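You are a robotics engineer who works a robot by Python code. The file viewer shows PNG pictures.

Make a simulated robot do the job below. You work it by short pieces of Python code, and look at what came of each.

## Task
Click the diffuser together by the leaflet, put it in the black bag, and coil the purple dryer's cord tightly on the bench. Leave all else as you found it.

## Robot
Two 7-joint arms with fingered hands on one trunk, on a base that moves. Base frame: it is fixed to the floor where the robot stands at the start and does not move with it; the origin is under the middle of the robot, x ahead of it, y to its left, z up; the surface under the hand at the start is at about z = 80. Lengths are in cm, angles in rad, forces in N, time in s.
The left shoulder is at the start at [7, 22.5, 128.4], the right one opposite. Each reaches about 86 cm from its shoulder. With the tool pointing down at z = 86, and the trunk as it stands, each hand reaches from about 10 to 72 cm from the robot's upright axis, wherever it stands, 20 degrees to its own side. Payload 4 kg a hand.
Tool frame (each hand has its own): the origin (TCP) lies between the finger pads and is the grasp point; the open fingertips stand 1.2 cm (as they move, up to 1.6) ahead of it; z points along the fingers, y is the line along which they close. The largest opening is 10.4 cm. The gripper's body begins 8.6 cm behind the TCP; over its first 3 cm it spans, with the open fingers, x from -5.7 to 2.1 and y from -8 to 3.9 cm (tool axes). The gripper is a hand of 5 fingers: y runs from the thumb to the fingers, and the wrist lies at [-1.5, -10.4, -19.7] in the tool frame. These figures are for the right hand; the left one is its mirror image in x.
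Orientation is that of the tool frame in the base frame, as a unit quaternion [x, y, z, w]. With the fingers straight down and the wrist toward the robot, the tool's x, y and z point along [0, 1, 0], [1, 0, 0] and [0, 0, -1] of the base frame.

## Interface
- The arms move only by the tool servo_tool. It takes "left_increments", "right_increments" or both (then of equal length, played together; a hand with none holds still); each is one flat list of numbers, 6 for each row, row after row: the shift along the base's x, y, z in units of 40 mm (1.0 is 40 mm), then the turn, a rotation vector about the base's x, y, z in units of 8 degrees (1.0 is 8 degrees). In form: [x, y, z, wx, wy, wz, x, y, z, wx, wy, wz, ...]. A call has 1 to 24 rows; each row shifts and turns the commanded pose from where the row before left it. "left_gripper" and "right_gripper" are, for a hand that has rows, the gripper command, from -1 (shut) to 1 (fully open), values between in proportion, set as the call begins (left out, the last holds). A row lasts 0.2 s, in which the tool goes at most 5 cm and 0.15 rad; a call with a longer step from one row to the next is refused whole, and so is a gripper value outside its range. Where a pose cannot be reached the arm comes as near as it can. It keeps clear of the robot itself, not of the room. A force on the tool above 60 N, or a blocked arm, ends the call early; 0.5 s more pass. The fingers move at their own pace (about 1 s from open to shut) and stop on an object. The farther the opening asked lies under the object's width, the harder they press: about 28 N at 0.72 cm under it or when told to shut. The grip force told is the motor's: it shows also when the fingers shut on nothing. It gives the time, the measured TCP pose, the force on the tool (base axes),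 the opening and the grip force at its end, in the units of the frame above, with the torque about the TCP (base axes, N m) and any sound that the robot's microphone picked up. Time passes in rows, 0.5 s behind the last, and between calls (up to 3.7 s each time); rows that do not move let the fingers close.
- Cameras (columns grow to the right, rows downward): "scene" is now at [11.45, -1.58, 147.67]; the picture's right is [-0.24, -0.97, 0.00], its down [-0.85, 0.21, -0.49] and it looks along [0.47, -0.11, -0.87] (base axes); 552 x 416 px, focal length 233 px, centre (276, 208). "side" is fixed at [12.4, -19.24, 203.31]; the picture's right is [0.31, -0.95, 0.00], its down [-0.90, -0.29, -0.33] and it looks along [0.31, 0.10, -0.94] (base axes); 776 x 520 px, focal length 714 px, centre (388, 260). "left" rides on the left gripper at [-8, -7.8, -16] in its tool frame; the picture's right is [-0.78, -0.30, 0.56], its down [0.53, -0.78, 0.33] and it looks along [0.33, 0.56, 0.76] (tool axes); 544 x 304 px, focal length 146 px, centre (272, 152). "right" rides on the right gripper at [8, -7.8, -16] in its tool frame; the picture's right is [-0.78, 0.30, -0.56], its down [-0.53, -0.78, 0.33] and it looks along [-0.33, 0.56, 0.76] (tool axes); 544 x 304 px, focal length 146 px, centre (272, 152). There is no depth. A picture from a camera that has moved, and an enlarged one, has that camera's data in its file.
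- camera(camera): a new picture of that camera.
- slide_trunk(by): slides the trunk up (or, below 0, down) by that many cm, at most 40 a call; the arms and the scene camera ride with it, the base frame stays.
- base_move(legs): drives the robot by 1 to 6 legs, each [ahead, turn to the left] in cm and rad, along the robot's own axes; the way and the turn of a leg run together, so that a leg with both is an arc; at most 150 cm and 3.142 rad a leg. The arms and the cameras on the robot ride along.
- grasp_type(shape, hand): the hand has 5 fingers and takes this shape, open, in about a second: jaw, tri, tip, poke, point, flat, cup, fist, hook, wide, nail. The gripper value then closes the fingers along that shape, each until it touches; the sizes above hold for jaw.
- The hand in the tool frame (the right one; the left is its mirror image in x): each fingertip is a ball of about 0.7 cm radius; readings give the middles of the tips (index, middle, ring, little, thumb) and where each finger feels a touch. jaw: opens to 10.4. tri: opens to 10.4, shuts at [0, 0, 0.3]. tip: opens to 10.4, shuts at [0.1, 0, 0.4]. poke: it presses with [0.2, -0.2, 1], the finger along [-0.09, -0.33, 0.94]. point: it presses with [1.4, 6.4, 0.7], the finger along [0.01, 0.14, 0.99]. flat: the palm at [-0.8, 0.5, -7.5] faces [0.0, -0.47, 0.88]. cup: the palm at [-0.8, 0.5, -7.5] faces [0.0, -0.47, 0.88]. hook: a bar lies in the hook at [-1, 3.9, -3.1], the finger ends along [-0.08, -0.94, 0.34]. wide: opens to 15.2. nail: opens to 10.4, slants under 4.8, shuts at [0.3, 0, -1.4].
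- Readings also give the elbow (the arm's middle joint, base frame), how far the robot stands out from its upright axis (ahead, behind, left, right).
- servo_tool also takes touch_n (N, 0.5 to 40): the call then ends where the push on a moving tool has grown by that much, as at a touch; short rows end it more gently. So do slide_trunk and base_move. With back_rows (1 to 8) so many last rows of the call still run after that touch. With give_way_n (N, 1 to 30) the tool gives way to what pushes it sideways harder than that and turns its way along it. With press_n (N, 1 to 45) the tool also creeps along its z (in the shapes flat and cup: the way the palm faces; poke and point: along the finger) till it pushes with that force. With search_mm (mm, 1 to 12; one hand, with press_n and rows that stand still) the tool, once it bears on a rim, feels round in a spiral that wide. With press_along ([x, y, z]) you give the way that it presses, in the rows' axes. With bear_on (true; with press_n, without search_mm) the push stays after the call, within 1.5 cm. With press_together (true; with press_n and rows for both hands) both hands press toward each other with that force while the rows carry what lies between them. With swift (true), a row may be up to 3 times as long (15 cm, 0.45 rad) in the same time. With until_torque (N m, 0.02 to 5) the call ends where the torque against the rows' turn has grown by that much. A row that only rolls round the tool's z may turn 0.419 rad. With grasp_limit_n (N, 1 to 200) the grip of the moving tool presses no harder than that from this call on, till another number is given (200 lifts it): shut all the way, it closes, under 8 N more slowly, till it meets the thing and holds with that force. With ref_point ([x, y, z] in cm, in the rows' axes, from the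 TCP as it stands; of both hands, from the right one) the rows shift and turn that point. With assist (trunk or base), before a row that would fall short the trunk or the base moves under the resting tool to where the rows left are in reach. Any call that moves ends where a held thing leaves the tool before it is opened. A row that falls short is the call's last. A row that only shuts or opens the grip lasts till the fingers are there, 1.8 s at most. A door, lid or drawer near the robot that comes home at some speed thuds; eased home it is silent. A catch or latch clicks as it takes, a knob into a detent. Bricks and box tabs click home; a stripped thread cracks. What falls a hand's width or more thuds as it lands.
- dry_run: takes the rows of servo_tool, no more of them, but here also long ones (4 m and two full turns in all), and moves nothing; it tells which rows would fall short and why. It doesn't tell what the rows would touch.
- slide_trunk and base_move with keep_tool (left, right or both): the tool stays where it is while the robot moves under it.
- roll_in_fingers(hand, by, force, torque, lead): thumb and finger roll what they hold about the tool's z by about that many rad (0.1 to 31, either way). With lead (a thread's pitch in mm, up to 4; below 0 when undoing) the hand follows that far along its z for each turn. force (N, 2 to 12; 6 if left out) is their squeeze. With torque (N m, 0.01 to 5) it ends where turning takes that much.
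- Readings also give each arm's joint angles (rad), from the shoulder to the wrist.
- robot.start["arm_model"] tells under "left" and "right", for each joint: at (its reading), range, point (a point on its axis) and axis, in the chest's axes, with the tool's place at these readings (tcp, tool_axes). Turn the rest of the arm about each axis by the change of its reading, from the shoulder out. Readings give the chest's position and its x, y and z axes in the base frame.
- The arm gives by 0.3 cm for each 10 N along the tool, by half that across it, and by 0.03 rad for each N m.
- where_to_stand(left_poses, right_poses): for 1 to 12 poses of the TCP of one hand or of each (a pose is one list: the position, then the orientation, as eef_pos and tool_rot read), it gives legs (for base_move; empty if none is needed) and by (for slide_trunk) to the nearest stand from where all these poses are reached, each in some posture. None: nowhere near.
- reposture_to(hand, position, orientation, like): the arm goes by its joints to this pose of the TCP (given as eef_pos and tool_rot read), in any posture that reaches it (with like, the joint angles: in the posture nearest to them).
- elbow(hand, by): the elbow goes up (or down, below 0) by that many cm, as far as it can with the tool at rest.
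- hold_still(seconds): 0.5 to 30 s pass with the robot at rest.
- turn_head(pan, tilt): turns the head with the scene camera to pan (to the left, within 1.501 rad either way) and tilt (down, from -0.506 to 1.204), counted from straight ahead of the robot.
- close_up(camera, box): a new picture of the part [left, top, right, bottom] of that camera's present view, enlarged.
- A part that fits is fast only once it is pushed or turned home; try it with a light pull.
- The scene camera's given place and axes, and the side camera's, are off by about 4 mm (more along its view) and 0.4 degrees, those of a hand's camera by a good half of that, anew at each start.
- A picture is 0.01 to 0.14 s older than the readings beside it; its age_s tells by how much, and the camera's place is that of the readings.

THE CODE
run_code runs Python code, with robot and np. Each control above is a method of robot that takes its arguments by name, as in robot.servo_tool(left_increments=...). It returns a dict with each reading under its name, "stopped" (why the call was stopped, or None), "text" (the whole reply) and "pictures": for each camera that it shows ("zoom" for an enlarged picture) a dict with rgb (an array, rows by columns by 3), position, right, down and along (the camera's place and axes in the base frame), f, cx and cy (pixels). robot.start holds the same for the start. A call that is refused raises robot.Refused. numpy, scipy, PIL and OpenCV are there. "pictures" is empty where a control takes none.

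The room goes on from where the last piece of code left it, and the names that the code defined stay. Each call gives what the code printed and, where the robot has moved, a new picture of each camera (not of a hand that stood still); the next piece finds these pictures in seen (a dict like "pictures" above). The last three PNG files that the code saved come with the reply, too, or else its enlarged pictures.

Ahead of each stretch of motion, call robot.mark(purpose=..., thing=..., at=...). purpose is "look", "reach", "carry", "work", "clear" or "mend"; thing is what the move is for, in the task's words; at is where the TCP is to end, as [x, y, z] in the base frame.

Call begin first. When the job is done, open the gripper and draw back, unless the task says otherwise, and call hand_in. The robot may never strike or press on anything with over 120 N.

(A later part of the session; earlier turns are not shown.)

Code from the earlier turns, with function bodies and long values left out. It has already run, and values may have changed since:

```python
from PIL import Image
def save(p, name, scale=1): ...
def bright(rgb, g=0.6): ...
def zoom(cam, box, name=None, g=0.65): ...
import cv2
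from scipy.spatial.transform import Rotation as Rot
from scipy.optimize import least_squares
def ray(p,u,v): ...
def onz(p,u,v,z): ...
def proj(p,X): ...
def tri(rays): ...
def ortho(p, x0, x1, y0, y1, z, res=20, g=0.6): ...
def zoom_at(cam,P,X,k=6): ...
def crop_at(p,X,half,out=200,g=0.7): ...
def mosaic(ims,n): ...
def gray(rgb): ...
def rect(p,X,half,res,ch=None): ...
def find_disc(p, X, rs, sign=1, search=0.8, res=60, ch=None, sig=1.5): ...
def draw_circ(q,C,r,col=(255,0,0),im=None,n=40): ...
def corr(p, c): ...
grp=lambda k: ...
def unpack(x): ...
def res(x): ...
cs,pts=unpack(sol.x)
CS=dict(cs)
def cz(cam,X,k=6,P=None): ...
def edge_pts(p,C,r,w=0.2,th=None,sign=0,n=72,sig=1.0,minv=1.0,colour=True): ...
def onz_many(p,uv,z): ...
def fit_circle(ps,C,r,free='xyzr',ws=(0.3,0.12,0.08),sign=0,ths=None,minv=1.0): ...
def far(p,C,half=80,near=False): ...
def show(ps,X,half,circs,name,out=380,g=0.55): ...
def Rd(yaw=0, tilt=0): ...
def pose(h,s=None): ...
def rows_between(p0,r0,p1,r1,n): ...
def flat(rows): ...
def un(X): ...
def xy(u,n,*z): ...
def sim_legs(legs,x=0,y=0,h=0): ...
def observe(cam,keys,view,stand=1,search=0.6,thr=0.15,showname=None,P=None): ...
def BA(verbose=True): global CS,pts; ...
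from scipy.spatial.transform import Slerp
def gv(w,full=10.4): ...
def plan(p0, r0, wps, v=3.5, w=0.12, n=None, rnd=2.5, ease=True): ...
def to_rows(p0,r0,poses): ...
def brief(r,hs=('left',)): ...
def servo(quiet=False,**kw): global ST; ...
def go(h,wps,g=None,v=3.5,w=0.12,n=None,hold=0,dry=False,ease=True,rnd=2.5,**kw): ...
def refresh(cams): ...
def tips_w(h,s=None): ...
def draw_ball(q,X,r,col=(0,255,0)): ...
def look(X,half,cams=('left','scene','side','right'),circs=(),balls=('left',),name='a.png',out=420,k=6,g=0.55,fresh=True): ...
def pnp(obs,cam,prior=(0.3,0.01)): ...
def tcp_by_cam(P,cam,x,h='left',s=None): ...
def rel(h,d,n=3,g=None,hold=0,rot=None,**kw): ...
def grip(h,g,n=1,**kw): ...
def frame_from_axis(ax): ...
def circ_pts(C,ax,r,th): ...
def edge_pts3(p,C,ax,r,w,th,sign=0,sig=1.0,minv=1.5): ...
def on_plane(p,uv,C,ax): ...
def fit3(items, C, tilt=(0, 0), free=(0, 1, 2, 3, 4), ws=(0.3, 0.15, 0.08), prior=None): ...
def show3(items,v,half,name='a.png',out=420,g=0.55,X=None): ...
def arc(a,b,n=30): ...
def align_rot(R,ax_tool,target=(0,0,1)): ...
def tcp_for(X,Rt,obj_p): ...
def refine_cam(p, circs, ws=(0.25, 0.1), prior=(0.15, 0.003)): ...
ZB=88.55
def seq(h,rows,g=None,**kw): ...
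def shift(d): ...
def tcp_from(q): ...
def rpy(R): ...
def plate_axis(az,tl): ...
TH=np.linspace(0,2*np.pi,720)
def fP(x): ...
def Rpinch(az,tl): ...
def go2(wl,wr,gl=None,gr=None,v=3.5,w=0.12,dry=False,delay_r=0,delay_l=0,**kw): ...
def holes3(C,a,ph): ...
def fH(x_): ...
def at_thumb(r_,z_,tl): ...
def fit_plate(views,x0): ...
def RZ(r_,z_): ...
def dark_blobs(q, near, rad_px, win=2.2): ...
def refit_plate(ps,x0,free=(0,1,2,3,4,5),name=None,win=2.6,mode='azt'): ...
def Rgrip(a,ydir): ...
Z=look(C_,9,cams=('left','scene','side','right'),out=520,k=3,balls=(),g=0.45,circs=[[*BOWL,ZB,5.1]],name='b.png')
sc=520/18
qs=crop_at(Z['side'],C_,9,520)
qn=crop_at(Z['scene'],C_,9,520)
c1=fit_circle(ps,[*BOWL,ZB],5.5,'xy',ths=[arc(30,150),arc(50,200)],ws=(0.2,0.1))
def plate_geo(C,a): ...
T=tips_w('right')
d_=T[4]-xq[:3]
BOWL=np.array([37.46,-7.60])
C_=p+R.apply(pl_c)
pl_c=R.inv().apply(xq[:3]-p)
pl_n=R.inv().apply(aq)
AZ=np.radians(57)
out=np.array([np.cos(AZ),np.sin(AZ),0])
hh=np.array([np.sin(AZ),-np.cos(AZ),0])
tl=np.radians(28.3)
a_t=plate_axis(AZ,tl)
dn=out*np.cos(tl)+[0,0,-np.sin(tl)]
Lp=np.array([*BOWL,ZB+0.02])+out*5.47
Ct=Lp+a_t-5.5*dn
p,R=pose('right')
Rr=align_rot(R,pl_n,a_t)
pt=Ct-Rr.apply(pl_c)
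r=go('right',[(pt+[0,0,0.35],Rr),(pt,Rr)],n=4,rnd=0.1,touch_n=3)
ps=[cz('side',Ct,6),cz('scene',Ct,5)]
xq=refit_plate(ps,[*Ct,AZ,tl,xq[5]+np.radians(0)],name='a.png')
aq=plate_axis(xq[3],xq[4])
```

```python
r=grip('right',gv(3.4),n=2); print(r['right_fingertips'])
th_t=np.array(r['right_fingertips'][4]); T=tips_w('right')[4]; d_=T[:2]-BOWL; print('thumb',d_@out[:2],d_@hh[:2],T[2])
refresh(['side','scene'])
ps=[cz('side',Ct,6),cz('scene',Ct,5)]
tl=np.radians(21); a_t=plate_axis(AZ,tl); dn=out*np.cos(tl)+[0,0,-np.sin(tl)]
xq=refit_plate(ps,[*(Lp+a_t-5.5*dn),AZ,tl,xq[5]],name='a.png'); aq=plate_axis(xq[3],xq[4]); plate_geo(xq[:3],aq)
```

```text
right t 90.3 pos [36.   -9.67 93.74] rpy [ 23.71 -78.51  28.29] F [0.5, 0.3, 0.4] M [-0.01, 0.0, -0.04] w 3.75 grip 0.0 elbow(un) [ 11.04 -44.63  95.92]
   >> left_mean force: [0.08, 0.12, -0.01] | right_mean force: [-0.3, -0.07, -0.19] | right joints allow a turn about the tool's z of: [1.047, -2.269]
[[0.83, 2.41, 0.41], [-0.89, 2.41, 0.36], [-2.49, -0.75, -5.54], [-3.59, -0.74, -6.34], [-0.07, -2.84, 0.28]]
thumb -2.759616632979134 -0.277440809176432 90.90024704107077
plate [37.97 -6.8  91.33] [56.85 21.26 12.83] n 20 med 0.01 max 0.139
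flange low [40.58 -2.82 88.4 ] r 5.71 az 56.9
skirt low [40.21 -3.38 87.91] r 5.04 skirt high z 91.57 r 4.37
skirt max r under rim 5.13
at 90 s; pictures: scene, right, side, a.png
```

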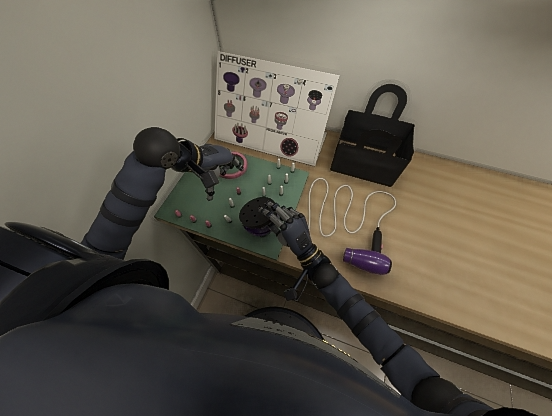

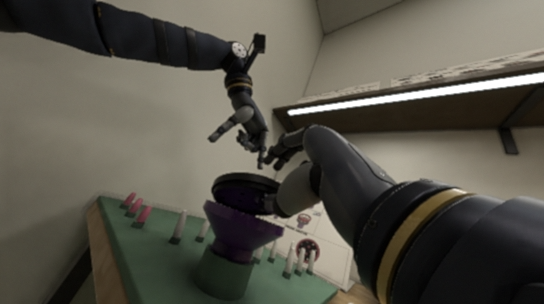

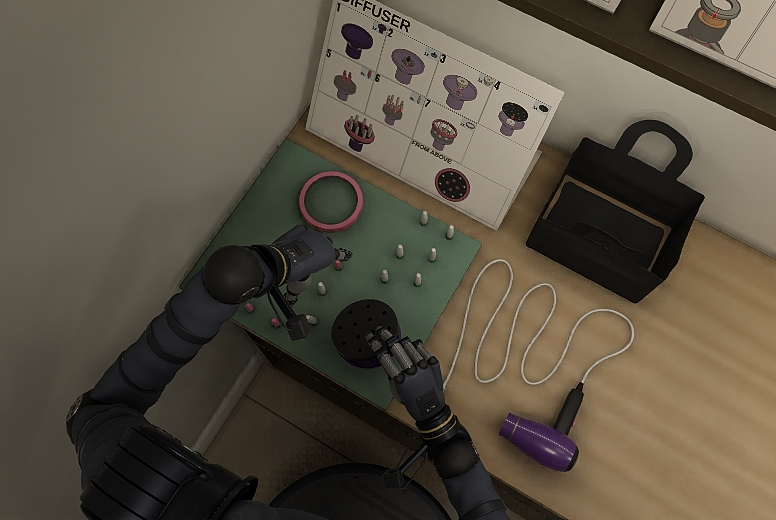

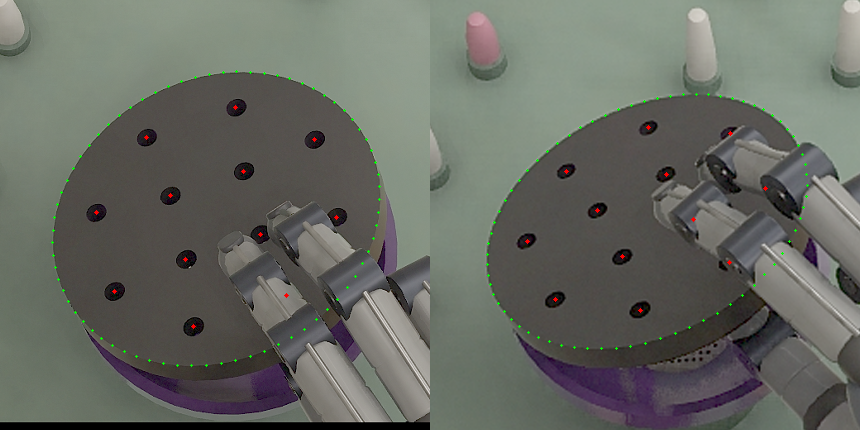

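```python
def at_thumb2(r_,z_,tl):
    R=Rpinch(AZ,np.radians(tl)); X=np.array([*BOWL,z_])+out*r_+hh*(-0.15)
    return X-R.apply(th_t),R
wp=[at_thumb2(-2.9,90.35,28),at_thumb2(-3.15,89.8,46),at_thumb2(-7.2,89.72,48),at_thumb2(-9.0,90.3,48)]
d=go('right',wp,dry=True,v=0.7,w=0.09,rnd=0.3)
if 'every row is in reach' in d['text']:
    r=go('right',wp,v=0.7,w=0.09,rnd=0.3,touch_n=6)
    refresh(['side','scene','left'])
    C_=np.array([*BOWL,89.6])
    ps=[cz('side',C_,6),cz('scene',C_,5)]
    xq=refit_plate(ps,[*C_,0,0,np.radians(10)],name='a.png',mode='xy')
    Z=look(C_,8,cams=('left','right'),out=520,k=3,balls=(),g=0.45,name='b.png')
```

```text
18 every row is in reach
right fingertips at the last pose, as now bent (base frame): [[33.7, -11.2, 93.8], [35.2, -12.2, 93.8], [33.1, -18.4, 96.1], [33.8, -19.5, 96.6], [32.4, -15.1, 90.4]]
right t 94.9 pos [ 33.32 -13.47  92.45] rpy [  0.04 -42.2   56.96] F [0.6, 0.6, 1.1] M [0.01, 0.02, 0.03] w 3.65 grip 0.1 elbow(un) [ 20.15 -55.54 103.18]
   >> right joints allow a turn about the tool's z of: [1.222, -2.618]
plate [37.42 -7.61 89.64] [-0.1   0.04 11.75] n 22 med 0.015 max 0.142
at 95 s; pictures: scene, right, side, a.png, b.png
```

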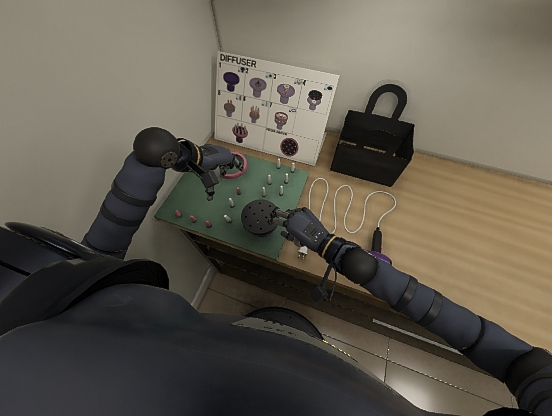

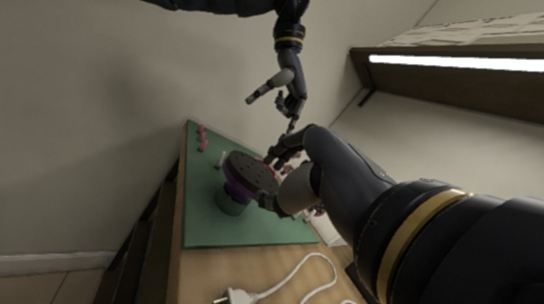

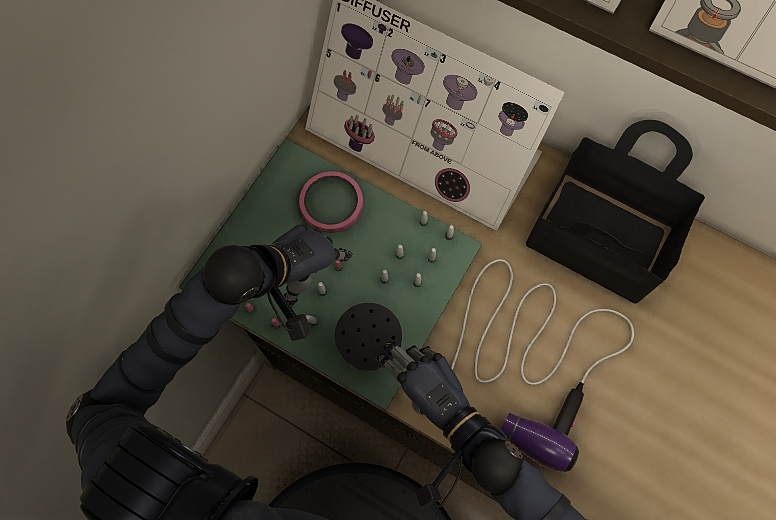

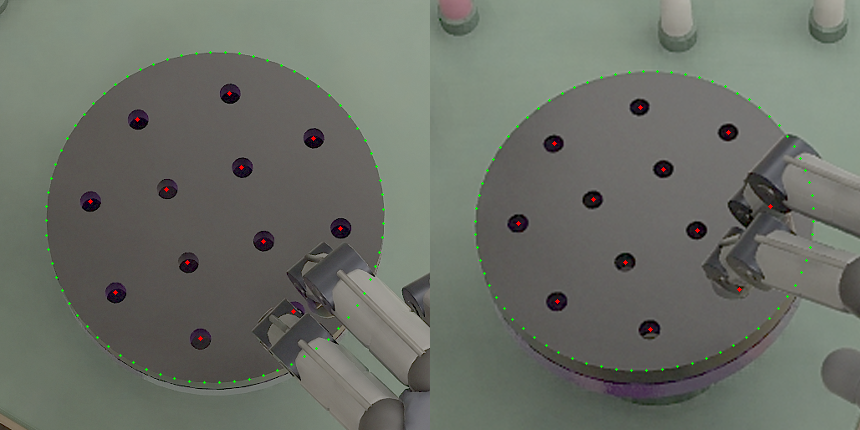

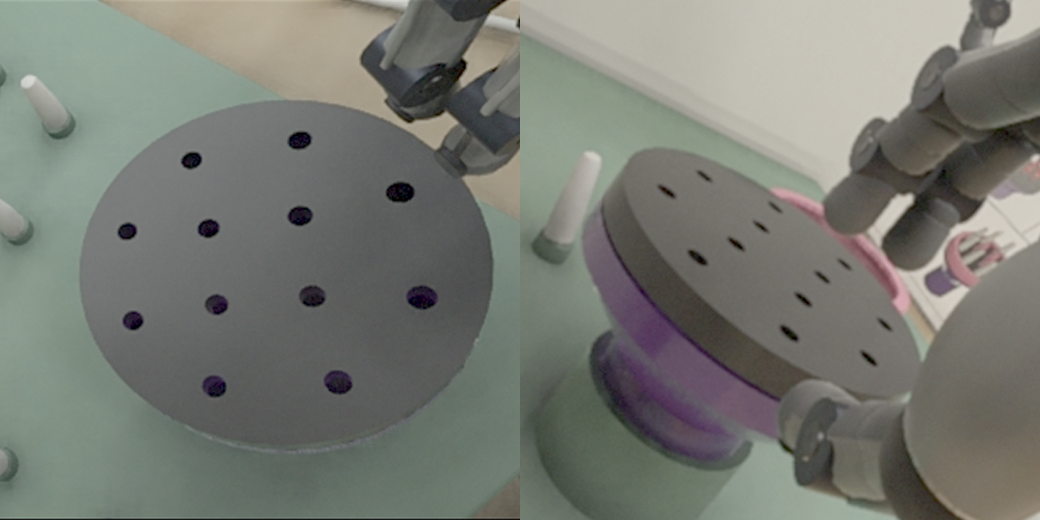

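```python
PC=np.array([37.43,-7.61,89.56])
robot.mark(purpose='work',thing='black plate',at=[37.4,-7.6,90.6])
p,R=pose('right'); Rr=Rpinch(np.radians(50),np.radians(70))
wp=[(p+[0.3,0.5,1.0],R),(np.array([*PC[:2],92.6])-out*0.8,Rr),(np.array([*PC[:2],91.3]),Rr)]
r=go('right',wp,g=-1,grasp_limit_n=15,v=1.8,w=0.1,rnd=0.8); print(r['right_fingertips'])
r=servo(right_increments=[0]*6*7,press_n=12,press_along=[0,0,-1]); print(r['right_fingertips'])
```

```text
right t 97.0 pos [37.55 -7.6  91.34] rpy [ -0.13 -19.67  49.66] F [-0.5, 0.5, 0.1] M [-0.01, 0.04, 0.03] w 0.03 grip 13.7 elbow(un) [ 27.84 -45.02 104.07]
   >> right joints allow a turn about the tool's z of: [1.047, -1.571]
[[0.94, 0.34, 0.33], [-0.88, 0.34, 0.38], [-2.49, -0.75, -5.54], [-3.74, -0.8, -6.29], [-0.06, -0.76, 0.27]]
right t 98.5 pos [37.53 -7.61 90.75] rpy [ -0.36 -20.13  49.77] F [-0.7, -3.6, 11.5] M [-0.04, 0.03, 0.01] w 0.03 grip 14.6 elbow(un) [ 27.64 -45.22 103.68]
   >> left_mean force: [0.22, -0.15, 0.09] | right_mean force: [-0.7, -2.11, 8.26] | right_touch: [-, -, -, -, [0.14, -0.17, 0.57]] | right joints allow a turn about the tool's z of: [1.047, -0.698] | heard: snap
[[0.94, 0.34, 0.33], [-0.79, 0.22, 0.2], [-2.52, -0.51, -6.48], [-3.75, -0.55, -6.98], [0.02, -0.19, 0.16]]
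at 99 s; pictures: scene, right, side
```

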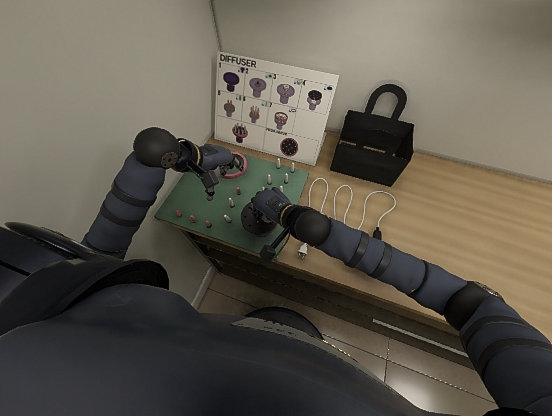

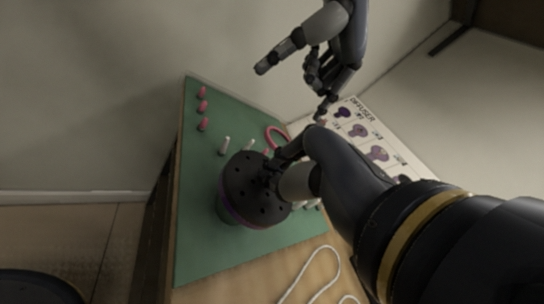

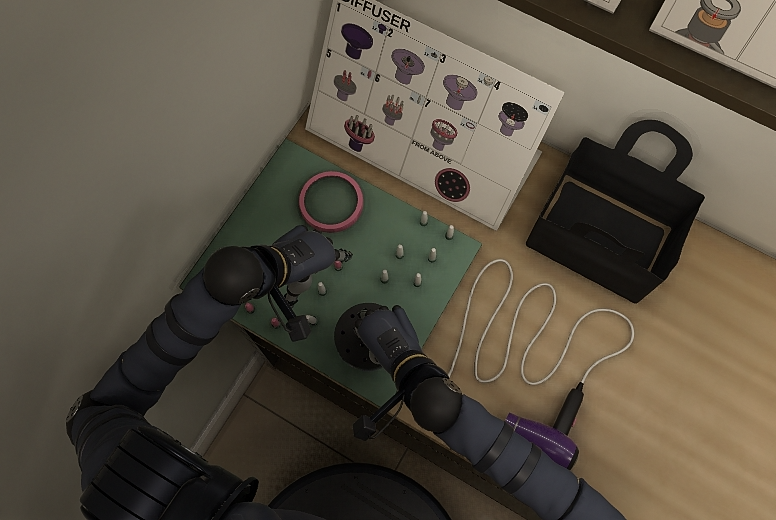

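```python
PINCH=np.array([-0.05,-0.1,0.0])
SH=81.72
def pin_tcp(k,R,h): 
    return np.array([*pts[k][:2],SH+h+0.35])-R.apply(PINCH)
p,R=pose('right')
Rpark=Rpinch(np.radians(60),np.radians(45)); park=np.array([35,-24,94.])
wr=[(p+[-0.2,-0.5,2.2],R),(park,Rpark)]
Rk=Rd(-15); t=pin_tcp('p1',Rk,1.15)
wl=[(t+[-1,0,6],Rk),(t+[0,0,3],Rk),(t,Rk)]
robot.mark(purpose='reach',thing='pink pin',at=list(map(float,t)))
d=go2(wl,wr,dry=True,v=2.5)
if 'every row is in reach' in d['text']:
    r=go2(wl,wr,gl=gv(2.6),gr=gv(2),v=2.5); print(t)
    Z=look(pts['p1']-[0,0,1],3.5,cams=('left','scene','side','right'),out=400,k=6,balls=('left',),g=0.55,name='b.png')
    ps=[cz('side',PC,6),cz('scene',PC,5)]
    xq=refit_plate(ps,[*PC,0,0,np.radians(11.75)],name='a.png',mode='xy')
```

```text
9 every row is in reach
left fingertips at the last pose, as now bent (base frame): [[55.4, 0.9, 82.9], [49.6, 3.4, 87.8], [49.7, 5.0, 88.6], [49.9, 6.1, 89.3], [44.0, 4.0, 83.0]]
right fingertips at the last pose, as now bent (base frame): [[34.4, -23.1, 93.2], [35.8, -24.1, 93.2], [34.6, -29.5, 97.6], [35.5, -30.5, 97.9], [34.9, -24.0, 93.1]]
left t 100.8 pos [49.76  2.46 83.  ] rpy [ -0.09   0.07 -15.11] F [0.9, 0.2, 0.0] M [0.01, -0.04, -0.02] w 2.59 grip 0.1 elbow(un) [ 7.16 19.27 98.7 ]
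right t 100.8 pos [ 34.88 -24.    93.37] rpy [  0.15 -44.65  59.73] F [0.0, -0.6, -0.2] M [0.0, -0.03, 0.03] w 1.94 grip 0.0 elbow(un) [ 22.14 -62.78 111.19]
   >> left joints allow a turn about the tool's z of: [3.491, -1.396] | right joints allow a turn about the tool's z of: [1.571, -4.363]
[49.72  2.37 83.22]
plate [37.41 -7.61 89.54] [-0.14 -0.14 11.68] n 24 med 0.011 max 0.031
at 101 s; pictures: scene, right, left, side, b.png, a.png
```

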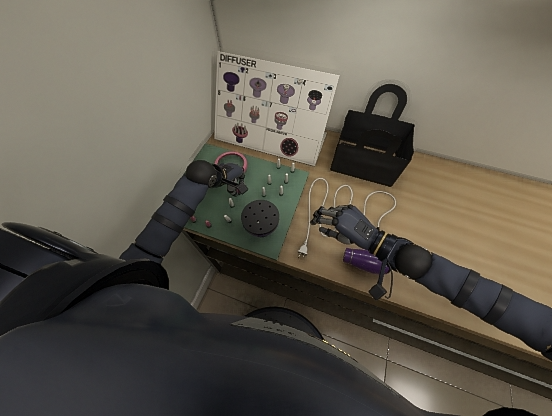

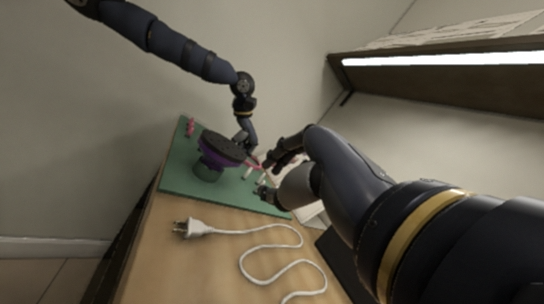

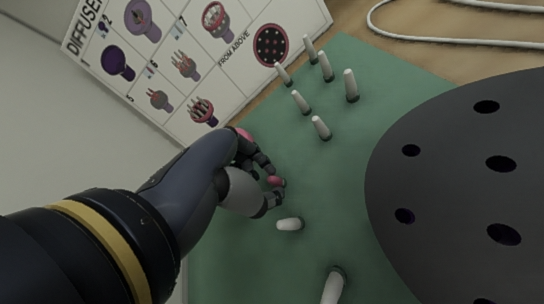

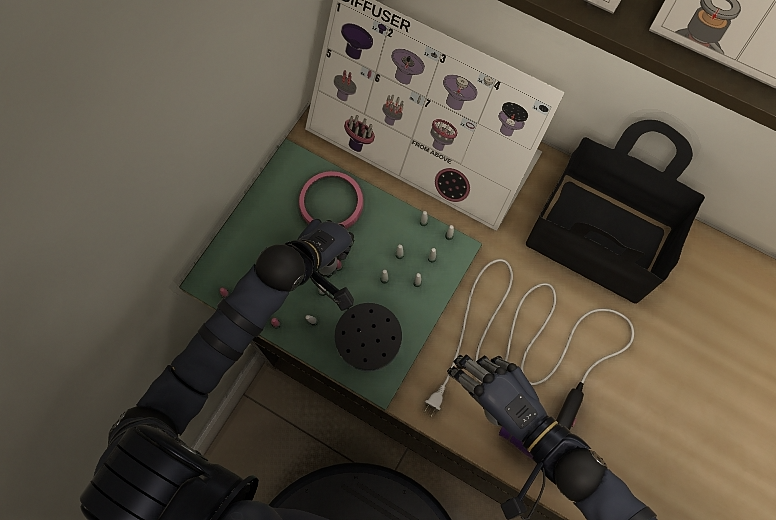

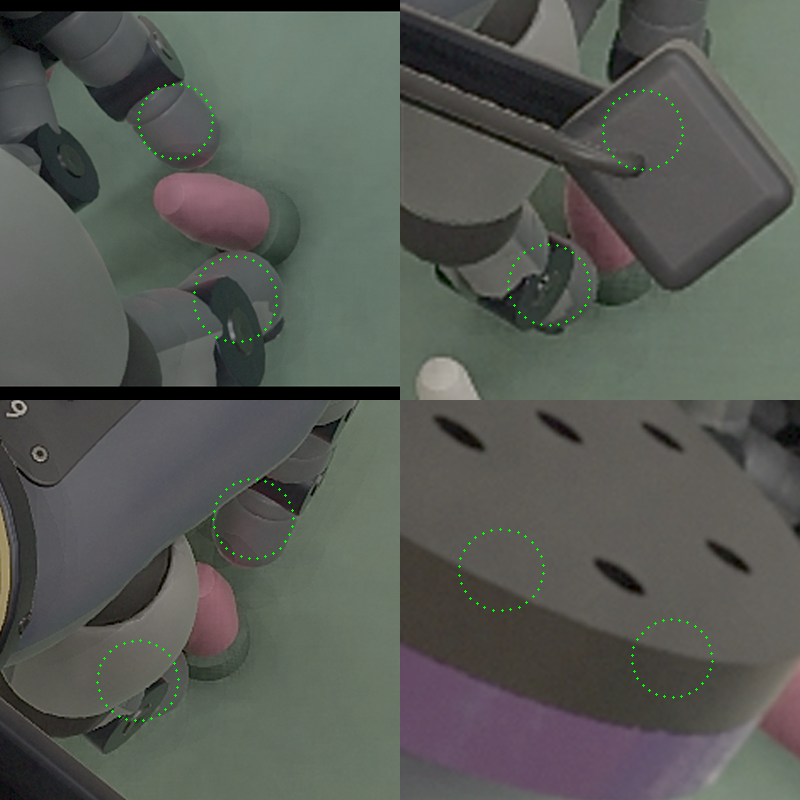

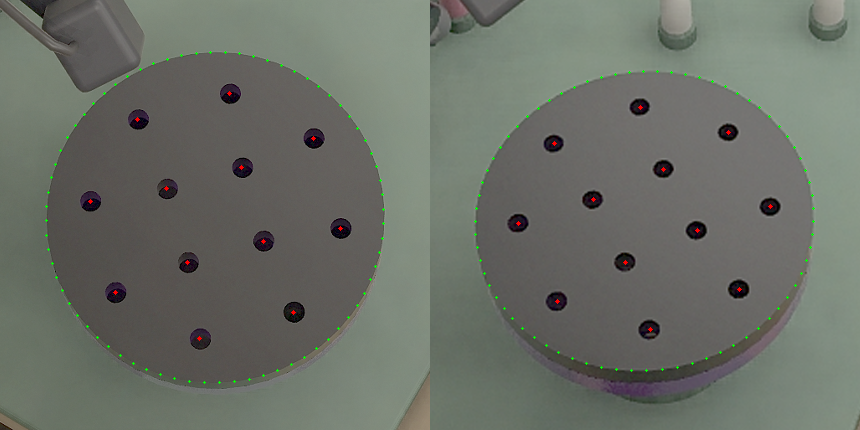

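```python
def locate_plate(ps,C,ph,skip=(),free=(0,1,2,5),search=0.25,verbose=True):
    x_=np.array([*C,0,0,ph],float); free=list(free)
    ax=lambda u:np.array([u[3],u[4],1])/np.linalg.norm([u[3],u[4],1])
    H=holes3(x_[:3],ax(x_),x_[5]); O=[]
    for p_ in ps:
        for j in range(12):
            if j in skip: continue
            s,r_,c=find_disc(p_,H[j],[0.35],-1,search,res=50)
            if s>0.22: O.append((p_,j,proj(p_,c),p_['f']/((c-p_['position'])@p_['along'])))
    def f(z):
        u=x_.copy();u[free]=z;H=holes3(u[:3],ax(u),u[5])
        return np.concatenate([(proj(p_,H[j])-c)/sc for p_,j,c,sc in O])
    s=least_squares(f,x_[free],loss='cauchy',f_scale=0.02); x_[free]=s.x
    if verbose: print('plate',x_[:3],np.degrees(x_[3:]),'n',len(O),'med',np.median(np.abs(s.fun)).round(3))
    return x_
xq=locate_plate(ps,xq[:3],xq[5]); PC=xq[:3].copy(); PH=xq[5]
HW=holes3(PC,np.array([0,0,1.]),PH)
for j in range(12): pts['g%d'%j]=HW[j]; print(j,HW[j],np.degrees(np.arctan2(*(HW[j][:2]-PC[:2])[::-1])).round(1),end=' | ')
o=observe('left',['w1','w2','w3','w4','w5','w6','w7','p1'],'left7'); x,e=pnp(o,'left')
pc_,Rc_=tcp_from(corr(o[0]['P'],CS['left']+x)); print('tcp by cam',pc_,rpy(Rc_))
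r=grip('left',-1,n=1,grasp_limit_n=10); print(r['left_fingertips'])
Z=look(pts['p1']-[0,0,1],3.5,cams=('left','side'),out=450,k=6,balls=(),g=0.55,name='b.png')
```

```text
plate [37.42 -7.62 89.53] [ 0.    0.   11.66] n 24 med 0.011
0 [41.44 -6.79 89.53] 11.7 | 1 [39.67 -4.19 89.53] 56.7 | 2 [36.59 -3.6  89.53] 101.7 | 3 [34.   -5.36 89.53] 146.7 | 4 [33.41 -8.45 89.53] -168.3 | 5 [ 35.17 -11.04  89.53] -123.3 | 6 [ 38.25 -11.63  89.53] -78.3 | 7 [40.85 -9.87 89.53] -33.3 | 8 [39.19 -7.96 89.53] -10.8 | 9 [37.76 -5.85 89.53] 79.2 | 10 [35.65 -7.28 89.53] 169.2 | 11 [37.08 -9.38 89.53] -100.8 | left w1 0.39 [-0.06  0.03]
left w2 0.23 [-0.08  0.03]
left w3 0.33 [-0.1   0.04]
left w4 0.34 [-0.08  0.03]
left w5 0.34 [-0.1   0.03]
left w6 0.34 [-0.1   0.03]
left w7 0.29 [-0.12  0.04]
left p1 0.25 [-0.11  0.03]
tcp by cam [49.75  2.37 82.92] [ -0.16   0.15 -15.23]
left t 102.1 pos [49.78  2.49 83.04] rpy [ -0.09   0.07 -15.11] F [-0.5, -0.2, -1.1] M [-0.04, 0.01, 0.0] w 1.03 grip 9.5 elbow(un) [ 6.96 19.31 98.33]
   >> left_mean force: [-0.19, -0.02, 0.18] | left_touch: [[-0.19, 0.63, 0.32], -, -, -, [-0.19, -0.57, 0.31]] | right_mean force: [0.09, 0.12, -0.16] | left joints allow a turn about the tool's z of: [3.491, -1.396]
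[[-0.05, 1.01, 0.24], [0.89, -0.36, -4.85], [2.48, -0.68, -5.73], [3.62, -0.83, -6.35], [0.02, -1.09, 0.17]]
at 102 s; pictures: scene, left, side, b.png
```

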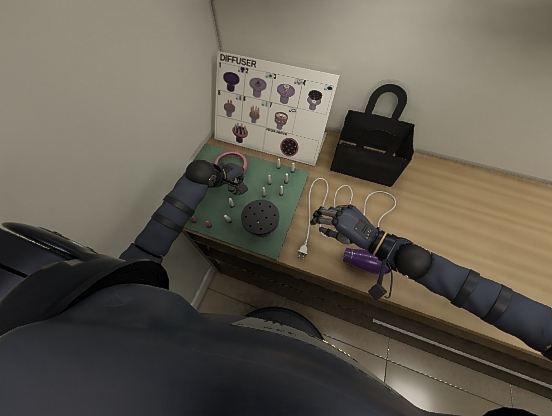

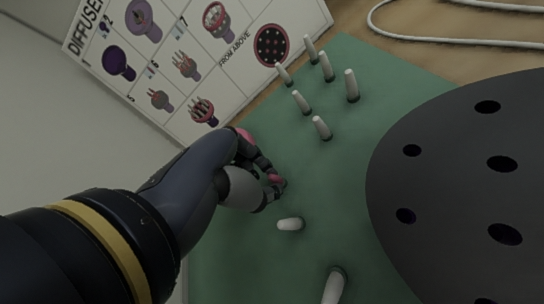

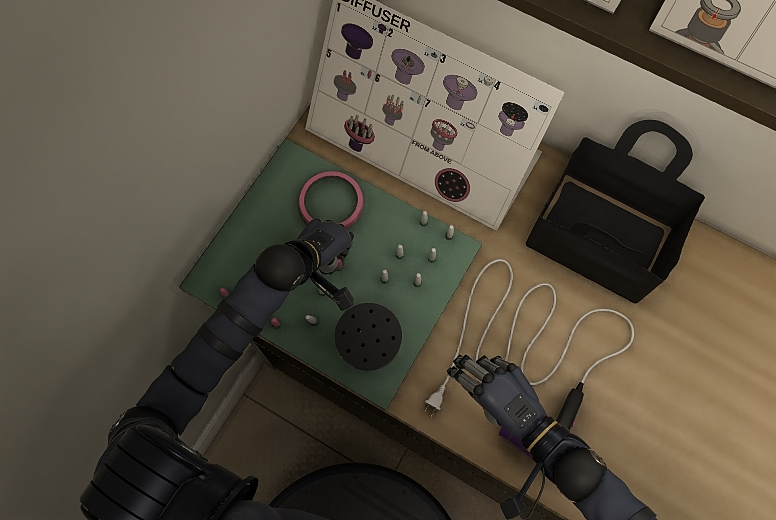

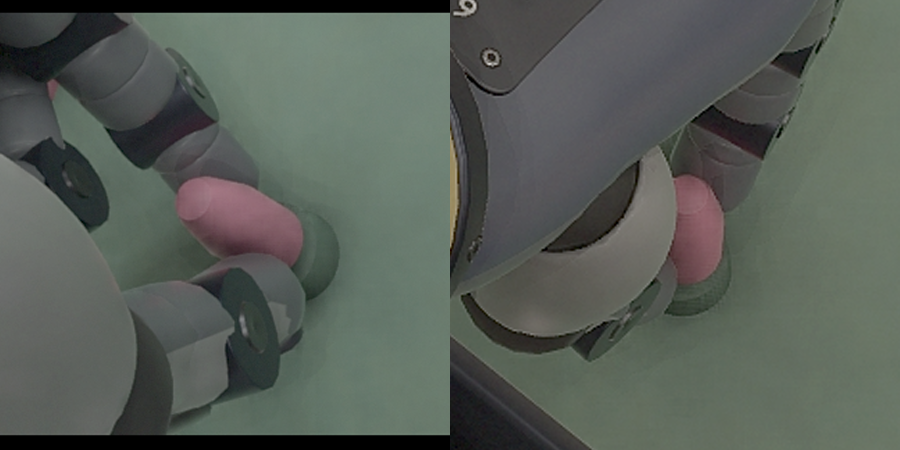

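```python
def carry_pin(j,Rt,hgrip,thing,over=None,gap=0.5,p_now=None):
    p,R=pose('left'); H=pts['g%d'%j]
    t=H+[0,0,0.8+gap+hgrip]-Rt.apply(PINCH)
    robot.mark(purpose='carry',thing=thing,at=list(map(float,t-[0,0,0.8+gap])))
    top=over or t[2]+1.5
    dirv=(t-p)*[1,1,0]; L=np.linalg.norm(dirv); dirv/=L
    a=p+[0,0,3.0]; b=p+dirv*max(0.5,(L-7.5)*0.55); b[2]=top-0.5; c=t.copy(); c[2]=top
    sl=Slerp([0,1],Rot.concatenate([R,Rt]))
    wp=[(a,R),(b,sl(0.5)),(c,Rt),(t,Rt)]
    if p_now is not None: wp=[(w_+(p-p_now),r_) if i>=2 else (w_,r_) for i,(w_,r_) in enumerate(wp)]
    return go('left',wp,v=3.0,rnd=1.2)
r=carry_pin(9,Rd(-15),1.23,'pink pin'); print(r['left_fingertips'])
H=pts['g9']
Z=look(H+[0,0,1.5],3.2,cams=('left','scene','side','right'),out=480,k=6,balls=(),g=0.55,name='b.png',circs=[[*H,0.35]])
```

```text
left t 104.5 pos [37.76 -5.83 92.16] rpy [  0.     0.   -14.95] F [-0.4, -0.1, 0.4] M [-0.03, 0.02, -0.02] w 0.86 grip 10.0 elbow(un) [ 2.89 15.92 97.5 ]
   >> left_touch: [[-0.19, 0.56, 0.3], -, -, -, [-0.23, -0.53, 0.3]] | left joints allow a turn about the tool's z of: [4.363, -1.047]
[[-0.19, 0.97, 0.35], [0.93, -0.37, -5.93], [2.45, -0.49, -6.48], [3.79, -0.46, -7.12], [0.02, -1.09, 0.17]]
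at 104 s; pictures: scene, left, side, b.png
```

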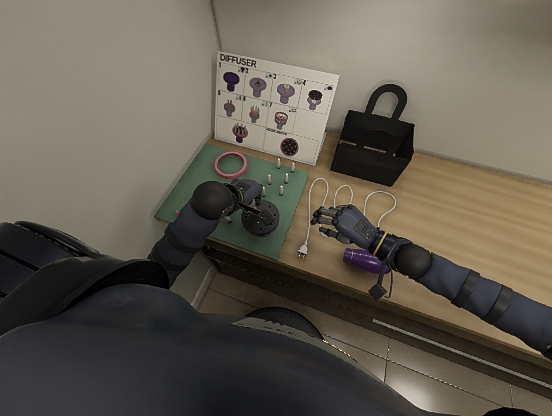

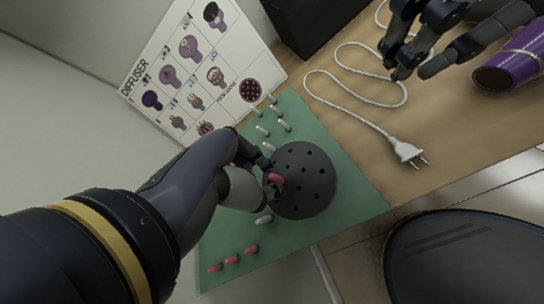

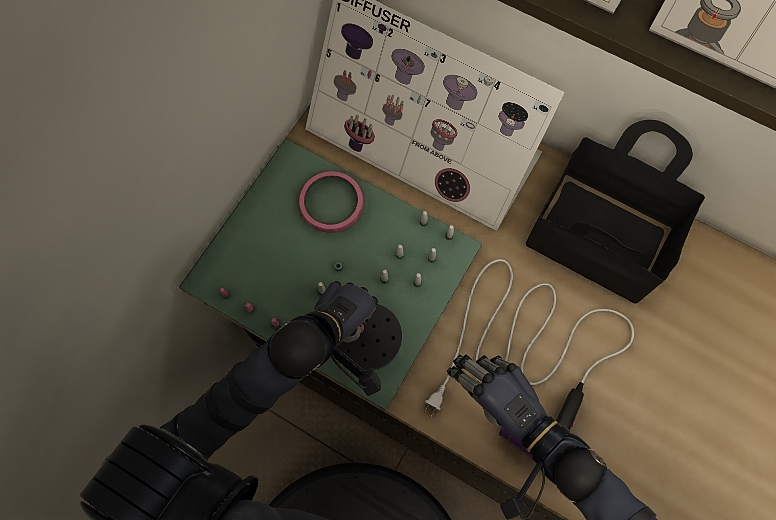

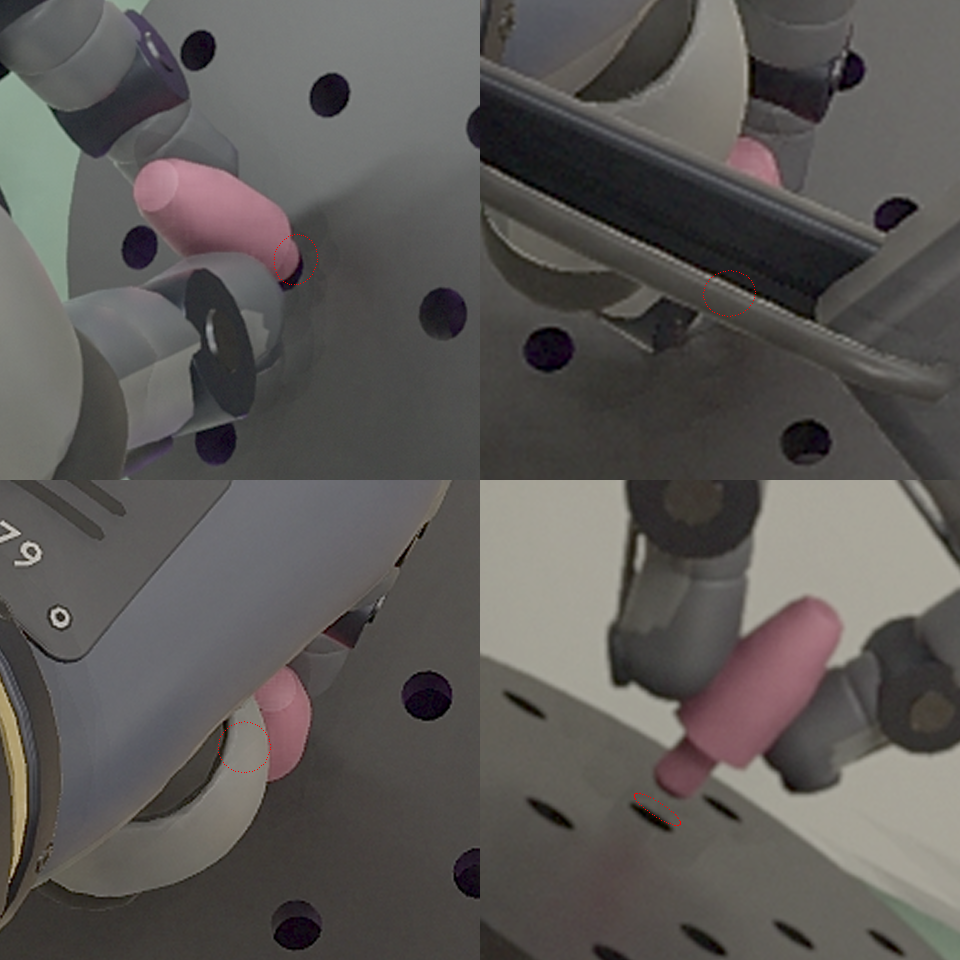

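```python
from scipy.interpolate import interp1d
PROF={'p':np.array([[0,.6],[1.25,.6],[1.7,.545],[2.1,.46],[2.3,.40],[2.44,.33]]),'w':np.array([[0,.6],[1.3,.6],[2.1,.535],[2.9,.47],[3.4,.425],[3.7,.375],[3.84,.325]])}
def pin_model(p,B,a,kind):
    # silhouette points and outward normals in the picture; B is the shoulder's middle
    pf=PROF[kind]; top=pf[-1,0]; e1,e2,_=frame_from_axis(a)
    v=p['position']-(B+a*top/2); v/=np.linalg.norm(v); ct=v@a; st=np.sqrt(1-ct*ct); pv=np.arctan2(v@e2,v@e1)
    rf=interp1d(pf[:,0],pf[:,1]); P_=[];Nn=[];tag=[]
    def add(h,r,ph,n3,t):
        e=e1*np.cos(ph)+e2*np.sin(ph); P_.append(B+a*h+e*r); Nn.append(n3(e)); tag.append(t)
    for h in np.arange(0.1,top-0.1,0.12):
        sl=(rf(h+0.05)-rf(h-0.05))/0.1; c=sl*ct/st
        if abs(c)<0.95:
            for sg in(-1,1): add(h,float(rf(h)),pv+sg*np.arccos(c),lambda e:e-a*sl,'side')
    for h in np.arange(-0.62,-0.05,0.08):
        if -h*st>0.5*ct:
            for sg in(-1,1): add(h,0.33,pv+sg*np.pi/2,lambda e:e,'peg')
    for d in np.radians(np.linspace(-70,70,9)):
        add(top,pf[-1,1],pv+np.pi+d,lambda e:e*ct+a*st*0.8,'top')
    for d in np.radians([-75,-62,-50,50,62,75]): add(0,0.6,pv+d,lambda e:e*max(ct,0.1)*0.7-a*0.7,'sh')
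    for d in np.radians(np.linspace(-50,50,5)): add(-0.78,0.26,pv+d,lambda e:e*max(ct,0.1)-a*st,'tip')
    P_=np.array(P_);Nn=np.array(Nn); uv=proj(p,P_); n2=proj(p,P_+Nn*0.02)-uv; n2/=np.linalg.norm(n2,axis=1)[:,None]
    return P_,uv,n2,tag
def pin_feat(p,kind):
    im=cv2.GaussianBlur(np.asarray(p['rgb']).astype(np.float32),(0,0),1.0)
    if kind=='p': return (im[...,0]-im[...,1])/(im.sum(-1)/3+15)
    return np.log(im.mean(-1)+8)
def fit_pin(ps,B,tilt,kind,ws=(0.45,0.3,0.15,0.08),name='a.png',hole=None,show_ps=None):
    x_=np.array([*B,*tilt],float); x0=x_.copy(); F=[pin_feat(p,kind) for p in ps]
    ax=lambda u:np.array([u[3],u[4],1])/np.linalg.norm([u[3],u[4],1])
    for w in ws:
        M=[]
        for p,f in zip(ps,F):
            P_,uv,n2,tag=pin_model(p,x_[:3],ax(x_),kind); sc=p['f']/((x_[:3]-p['position'])@p['along'])
            ds=np.arange(-w*sc,w*sc+.1,0.4); S=uv[:,None,:]+n2[:,None,:]*ds[None,:,None]-0.5
            V=cv2.remap(f,S[...,0].astype(np.float32),S[...,1].astype(np.float32),cv2.INTER_CUBIC,borderMode=cv2.BORDER_REPLICATE)
            Gd=-np.gradient(V,axis=1)/0.4
            if kind=='w': Gd=np.maximum(Gd,-0.5*Gd)
            j=Gd.argmax(1); g=Gd[np.arange(len(j)),j]; ok=(j>0)&(j<len(ds)-1)&(g>0.015)
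            e1,e2,a_=frame_from_axis(ax(x_)); loc=(P_-x_[:3])@np.array([e1,e2,a_]).T
            M.append((p,loc[ok],(uv+n2*ds[j][:,None])[ok],n2[ok],sc))
        def f(u):
            E=np.array(frame_from_axis(ax(u)))
            R=[((proj(p,u[:3]+loc@E)-t)*n).sum(1)/sc for p,loc,t,n,sc in M]
            return np.concatenate(R+[(u-x0)*0.03])
        s=least_squares(f,x_,loss='cauchy',f_scale=max(w/6,0.02)); x_=s.x
    a=ax(x_); ims=[]
    for p in (show_ps or ps):
        q=crop_at(p,x_[:3]+a*(PROF[kind][-1,0]/2-0.6),3.3 if kind=='w' else 2.6,480,0.55)
        for u,w_ in pin_model(q,x_[:3],a,kind)[1]: cv2.circle(q['rgb'],(int(u),int(w_)),1,(0,255,0),-1)
        if hole is not None: draw_circ(q,hole,0.35,(255,255,0))
        ims.append(q['rgb'])
    Image.fromarray(np.hstack(ims)).save(name)
    inl=[int((np.abs(((proj(p,x_[:3]+loc@np.array(frame_from_axis(a)))-t)*n).sum(1)/sc)<0.04).sum()) for p,loc,t,n,sc in M]
    return x_[:3],a,inl
def hole_obs(p,js,search=0.35,thr=0.2):
    O=[]
    for j in js:
        uv=proj(p,pts['g%d'%j]); Hh,Ww=p['rgb'].shape[:2]
        if not(15<uv[0]<Ww-15 and 15<uv[1]<Hh-15): continue
        s,r_,c=find_disc(p,pts['g%d'%j],[0.35],-1,search,res=40)
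        if s>thr: O.append((j,proj(p,c)))
    return O
def pnp_holes(p,O,prior=(0.12,0.0015)):
    def f(x):
        q=corr(p,x); R=[(proj(q,pts['g%d'%j])-uv)*np.linalg.norm(pts['g%d'%j]-q['position'])/q['f']/0.012 for j,uv in O]
        return np.concatenate(R+[x[:3]/prior[0],x[3:]/prior[1]])
    s=least_squares(f,np.zeros(6),loss='cauchy',f_scale=2,x_scale='jac'); r_=np.abs(s.fun[:-6]).reshape(-1,2).max(1)*0.012
    return s.x,int((r_<0.04).sum()),len(O)
FILLED=set()
def measure_pin(j,kind,hgrip,tilt=(0,0),name='a.png',B0=None):
    H=pts['g%d'%j]; free=[k for k in range(12) if k not in FILLED and k!=j]
    refresh(['left','right'])
    pw=cz('left',PC,3.6); O=hole_obs(pw,free); xl,n1,n2=pnp_holes(pw,O)
    pl=corr(cz('left',H+[0,0,2.2],6 if kind=='p' else 5),xl)
    pw2=cz('right',PC+[0,0,1.5],5); O=hole_obs(pw2,free,search=0.8,thr=0.15); xr,m1,m2=pnp_holes(pw2,O)
    pr_=corr(cz('right',H+[0,0,2.2],6),xr)
    pc_,Rc_=tcp_from(corr(pw,xl))
    B=pc_+Rc_.apply(PINCH)-[0,0,hgrip] if B0 is None else np.array(B0)
    B,a,inl=fit_pin([pl,pr_],B,tilt,kind,name=name,hole=H)
    tip=B-0.8*a
    print('cams',xl[:3],n1,n2,xr[:3],m1,m2,'tcp',pc_,'| tip-hole',tip-H,'tilt',np.degrees(a[:2]),'inl',inl,'| in tool',Rc_.inv().apply(B-pc_),np.degrees(Rc_.inv().apply(a)[:2]))
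    return dict(B=B,a=a,tip=tip,tcp=pc_,R=Rc_,H=H,pl=pl,pr=pr_)
m=measure_pin(9,'p',1.23)
```

```text
cams [ 0.18 -0.12 -0.05] 10 11 [ 0.03 -0.08  0.05] 11 11 tcp [37.75 -5.96 92.01] | tip-hole [-0.17 -0.24  0.46] tilt [ 4.86 -4.41] inl [44, 38] | in tool [-0.21 -0.03  1.23] [-2.94  5.81]
at 104 s; pictures: a.png
```

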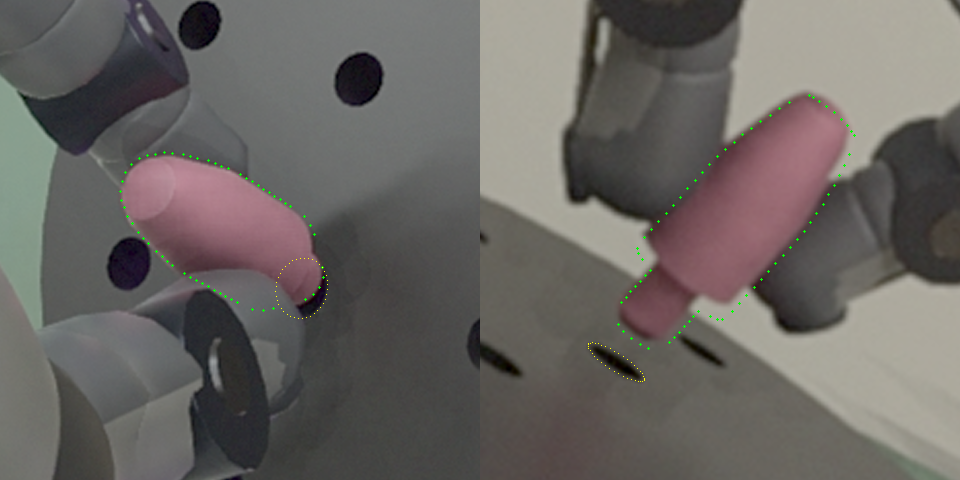

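```python
def unroll(p,B,a,h0=-1.3,h1=3.0,hw=1.0,res=150):
    v=p['position']-B; s=np.cross(a,v); s/=np.linalg.norm(s)
    hs=np.arange(h1,h0,-1/res); ss=np.arange(-hw,hw,1/res)
    X=B+hs[:,None,None]*a+ss[None,:,None]*s; uv=proj(p,X)-0.5
    im=cv2.remap(bright(p['rgb'],0.6),uv[...,0].astype(np.float32),uv[...,1].astype(np.float32),cv2.INTER_CUBIC)
    return im,hs,ss
im,hs,ss=unroll(m['pr'],m['B'],m['a']); im2,_,_=unroll(m['pl'],m['B'],m['a'])
g=np.linalg.norm(np.gradient(cv2.GaussianBlur(im.astype(np.float32),(0,0),2),axis=1),axis=-1)
for h in np.arange(-0.7,2.5,0.2):
    i=np.argmin(abs(hs-h)); r0=0.33 if h<0.05 else float(np.interp(h,*PROF['p'].T))
    e=[ss[np.argmax(g[i]*(abs(ss-sg*r0)<0.15))] for sg in(-1,1)]; print(round(h,1),np.round(e,2),round((e[1]-e[0])/2,3),round((e[1]+e[0])/2,3),end=' | ')
for I in (im,im2):
    for h in np.arange(-1,3,0.5): i=np.argmin(abs(hs-h)); I[i,::4]=(0,255,0)
    I[::4,len(ss)//2]=(0,255,0)
Image.fromarray(np.hstack([im,im2])).save('a.png')
v=m['pr']['position']-m['B']; print('elev',np.degrees(np.arcsin(v@m['a']/np.linalg.norm(v))))
```

```text
-0.7 [-0.29  0.18] 0.233 -0.053 | -0.5 [-0.35  0.38] 0.367 0.013 | -0.3 [-0.35  0.24] 0.297 -0.057 | -0.1 [-0.34  0.23] 0.283 -0.057 | 0.1 [-0.63  0.49] 0.563 -0.07 | 0.3 [-0.53  0.52] 0.523 -0.003 | 0.5 [-0.55  0.57] 0.557 0.01 | 0.7 [-0.53  0.55] 0.54 0.013 | 0.9 [-0.54  0.55] 0.543 0.003 | 1.1 [-0.55  0.55] 0.547 0.0 | 1.3 [-0.45  0.55] 0.497 0.05 | 1.5 [-0.59  0.52] 0.557 -0.037 | 1.7 [-0.57  0.48] 0.523 -0.043 | 1.9 [-0.53  0.47] 0.5 -0.033 | 2.1 [-0.49  0.57] 0.533 0.04 | 2.3 [-0.44  0.33] 0.383 -0.057 | elev 14.914371421587795
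at 104 s; pictures: a.png
```

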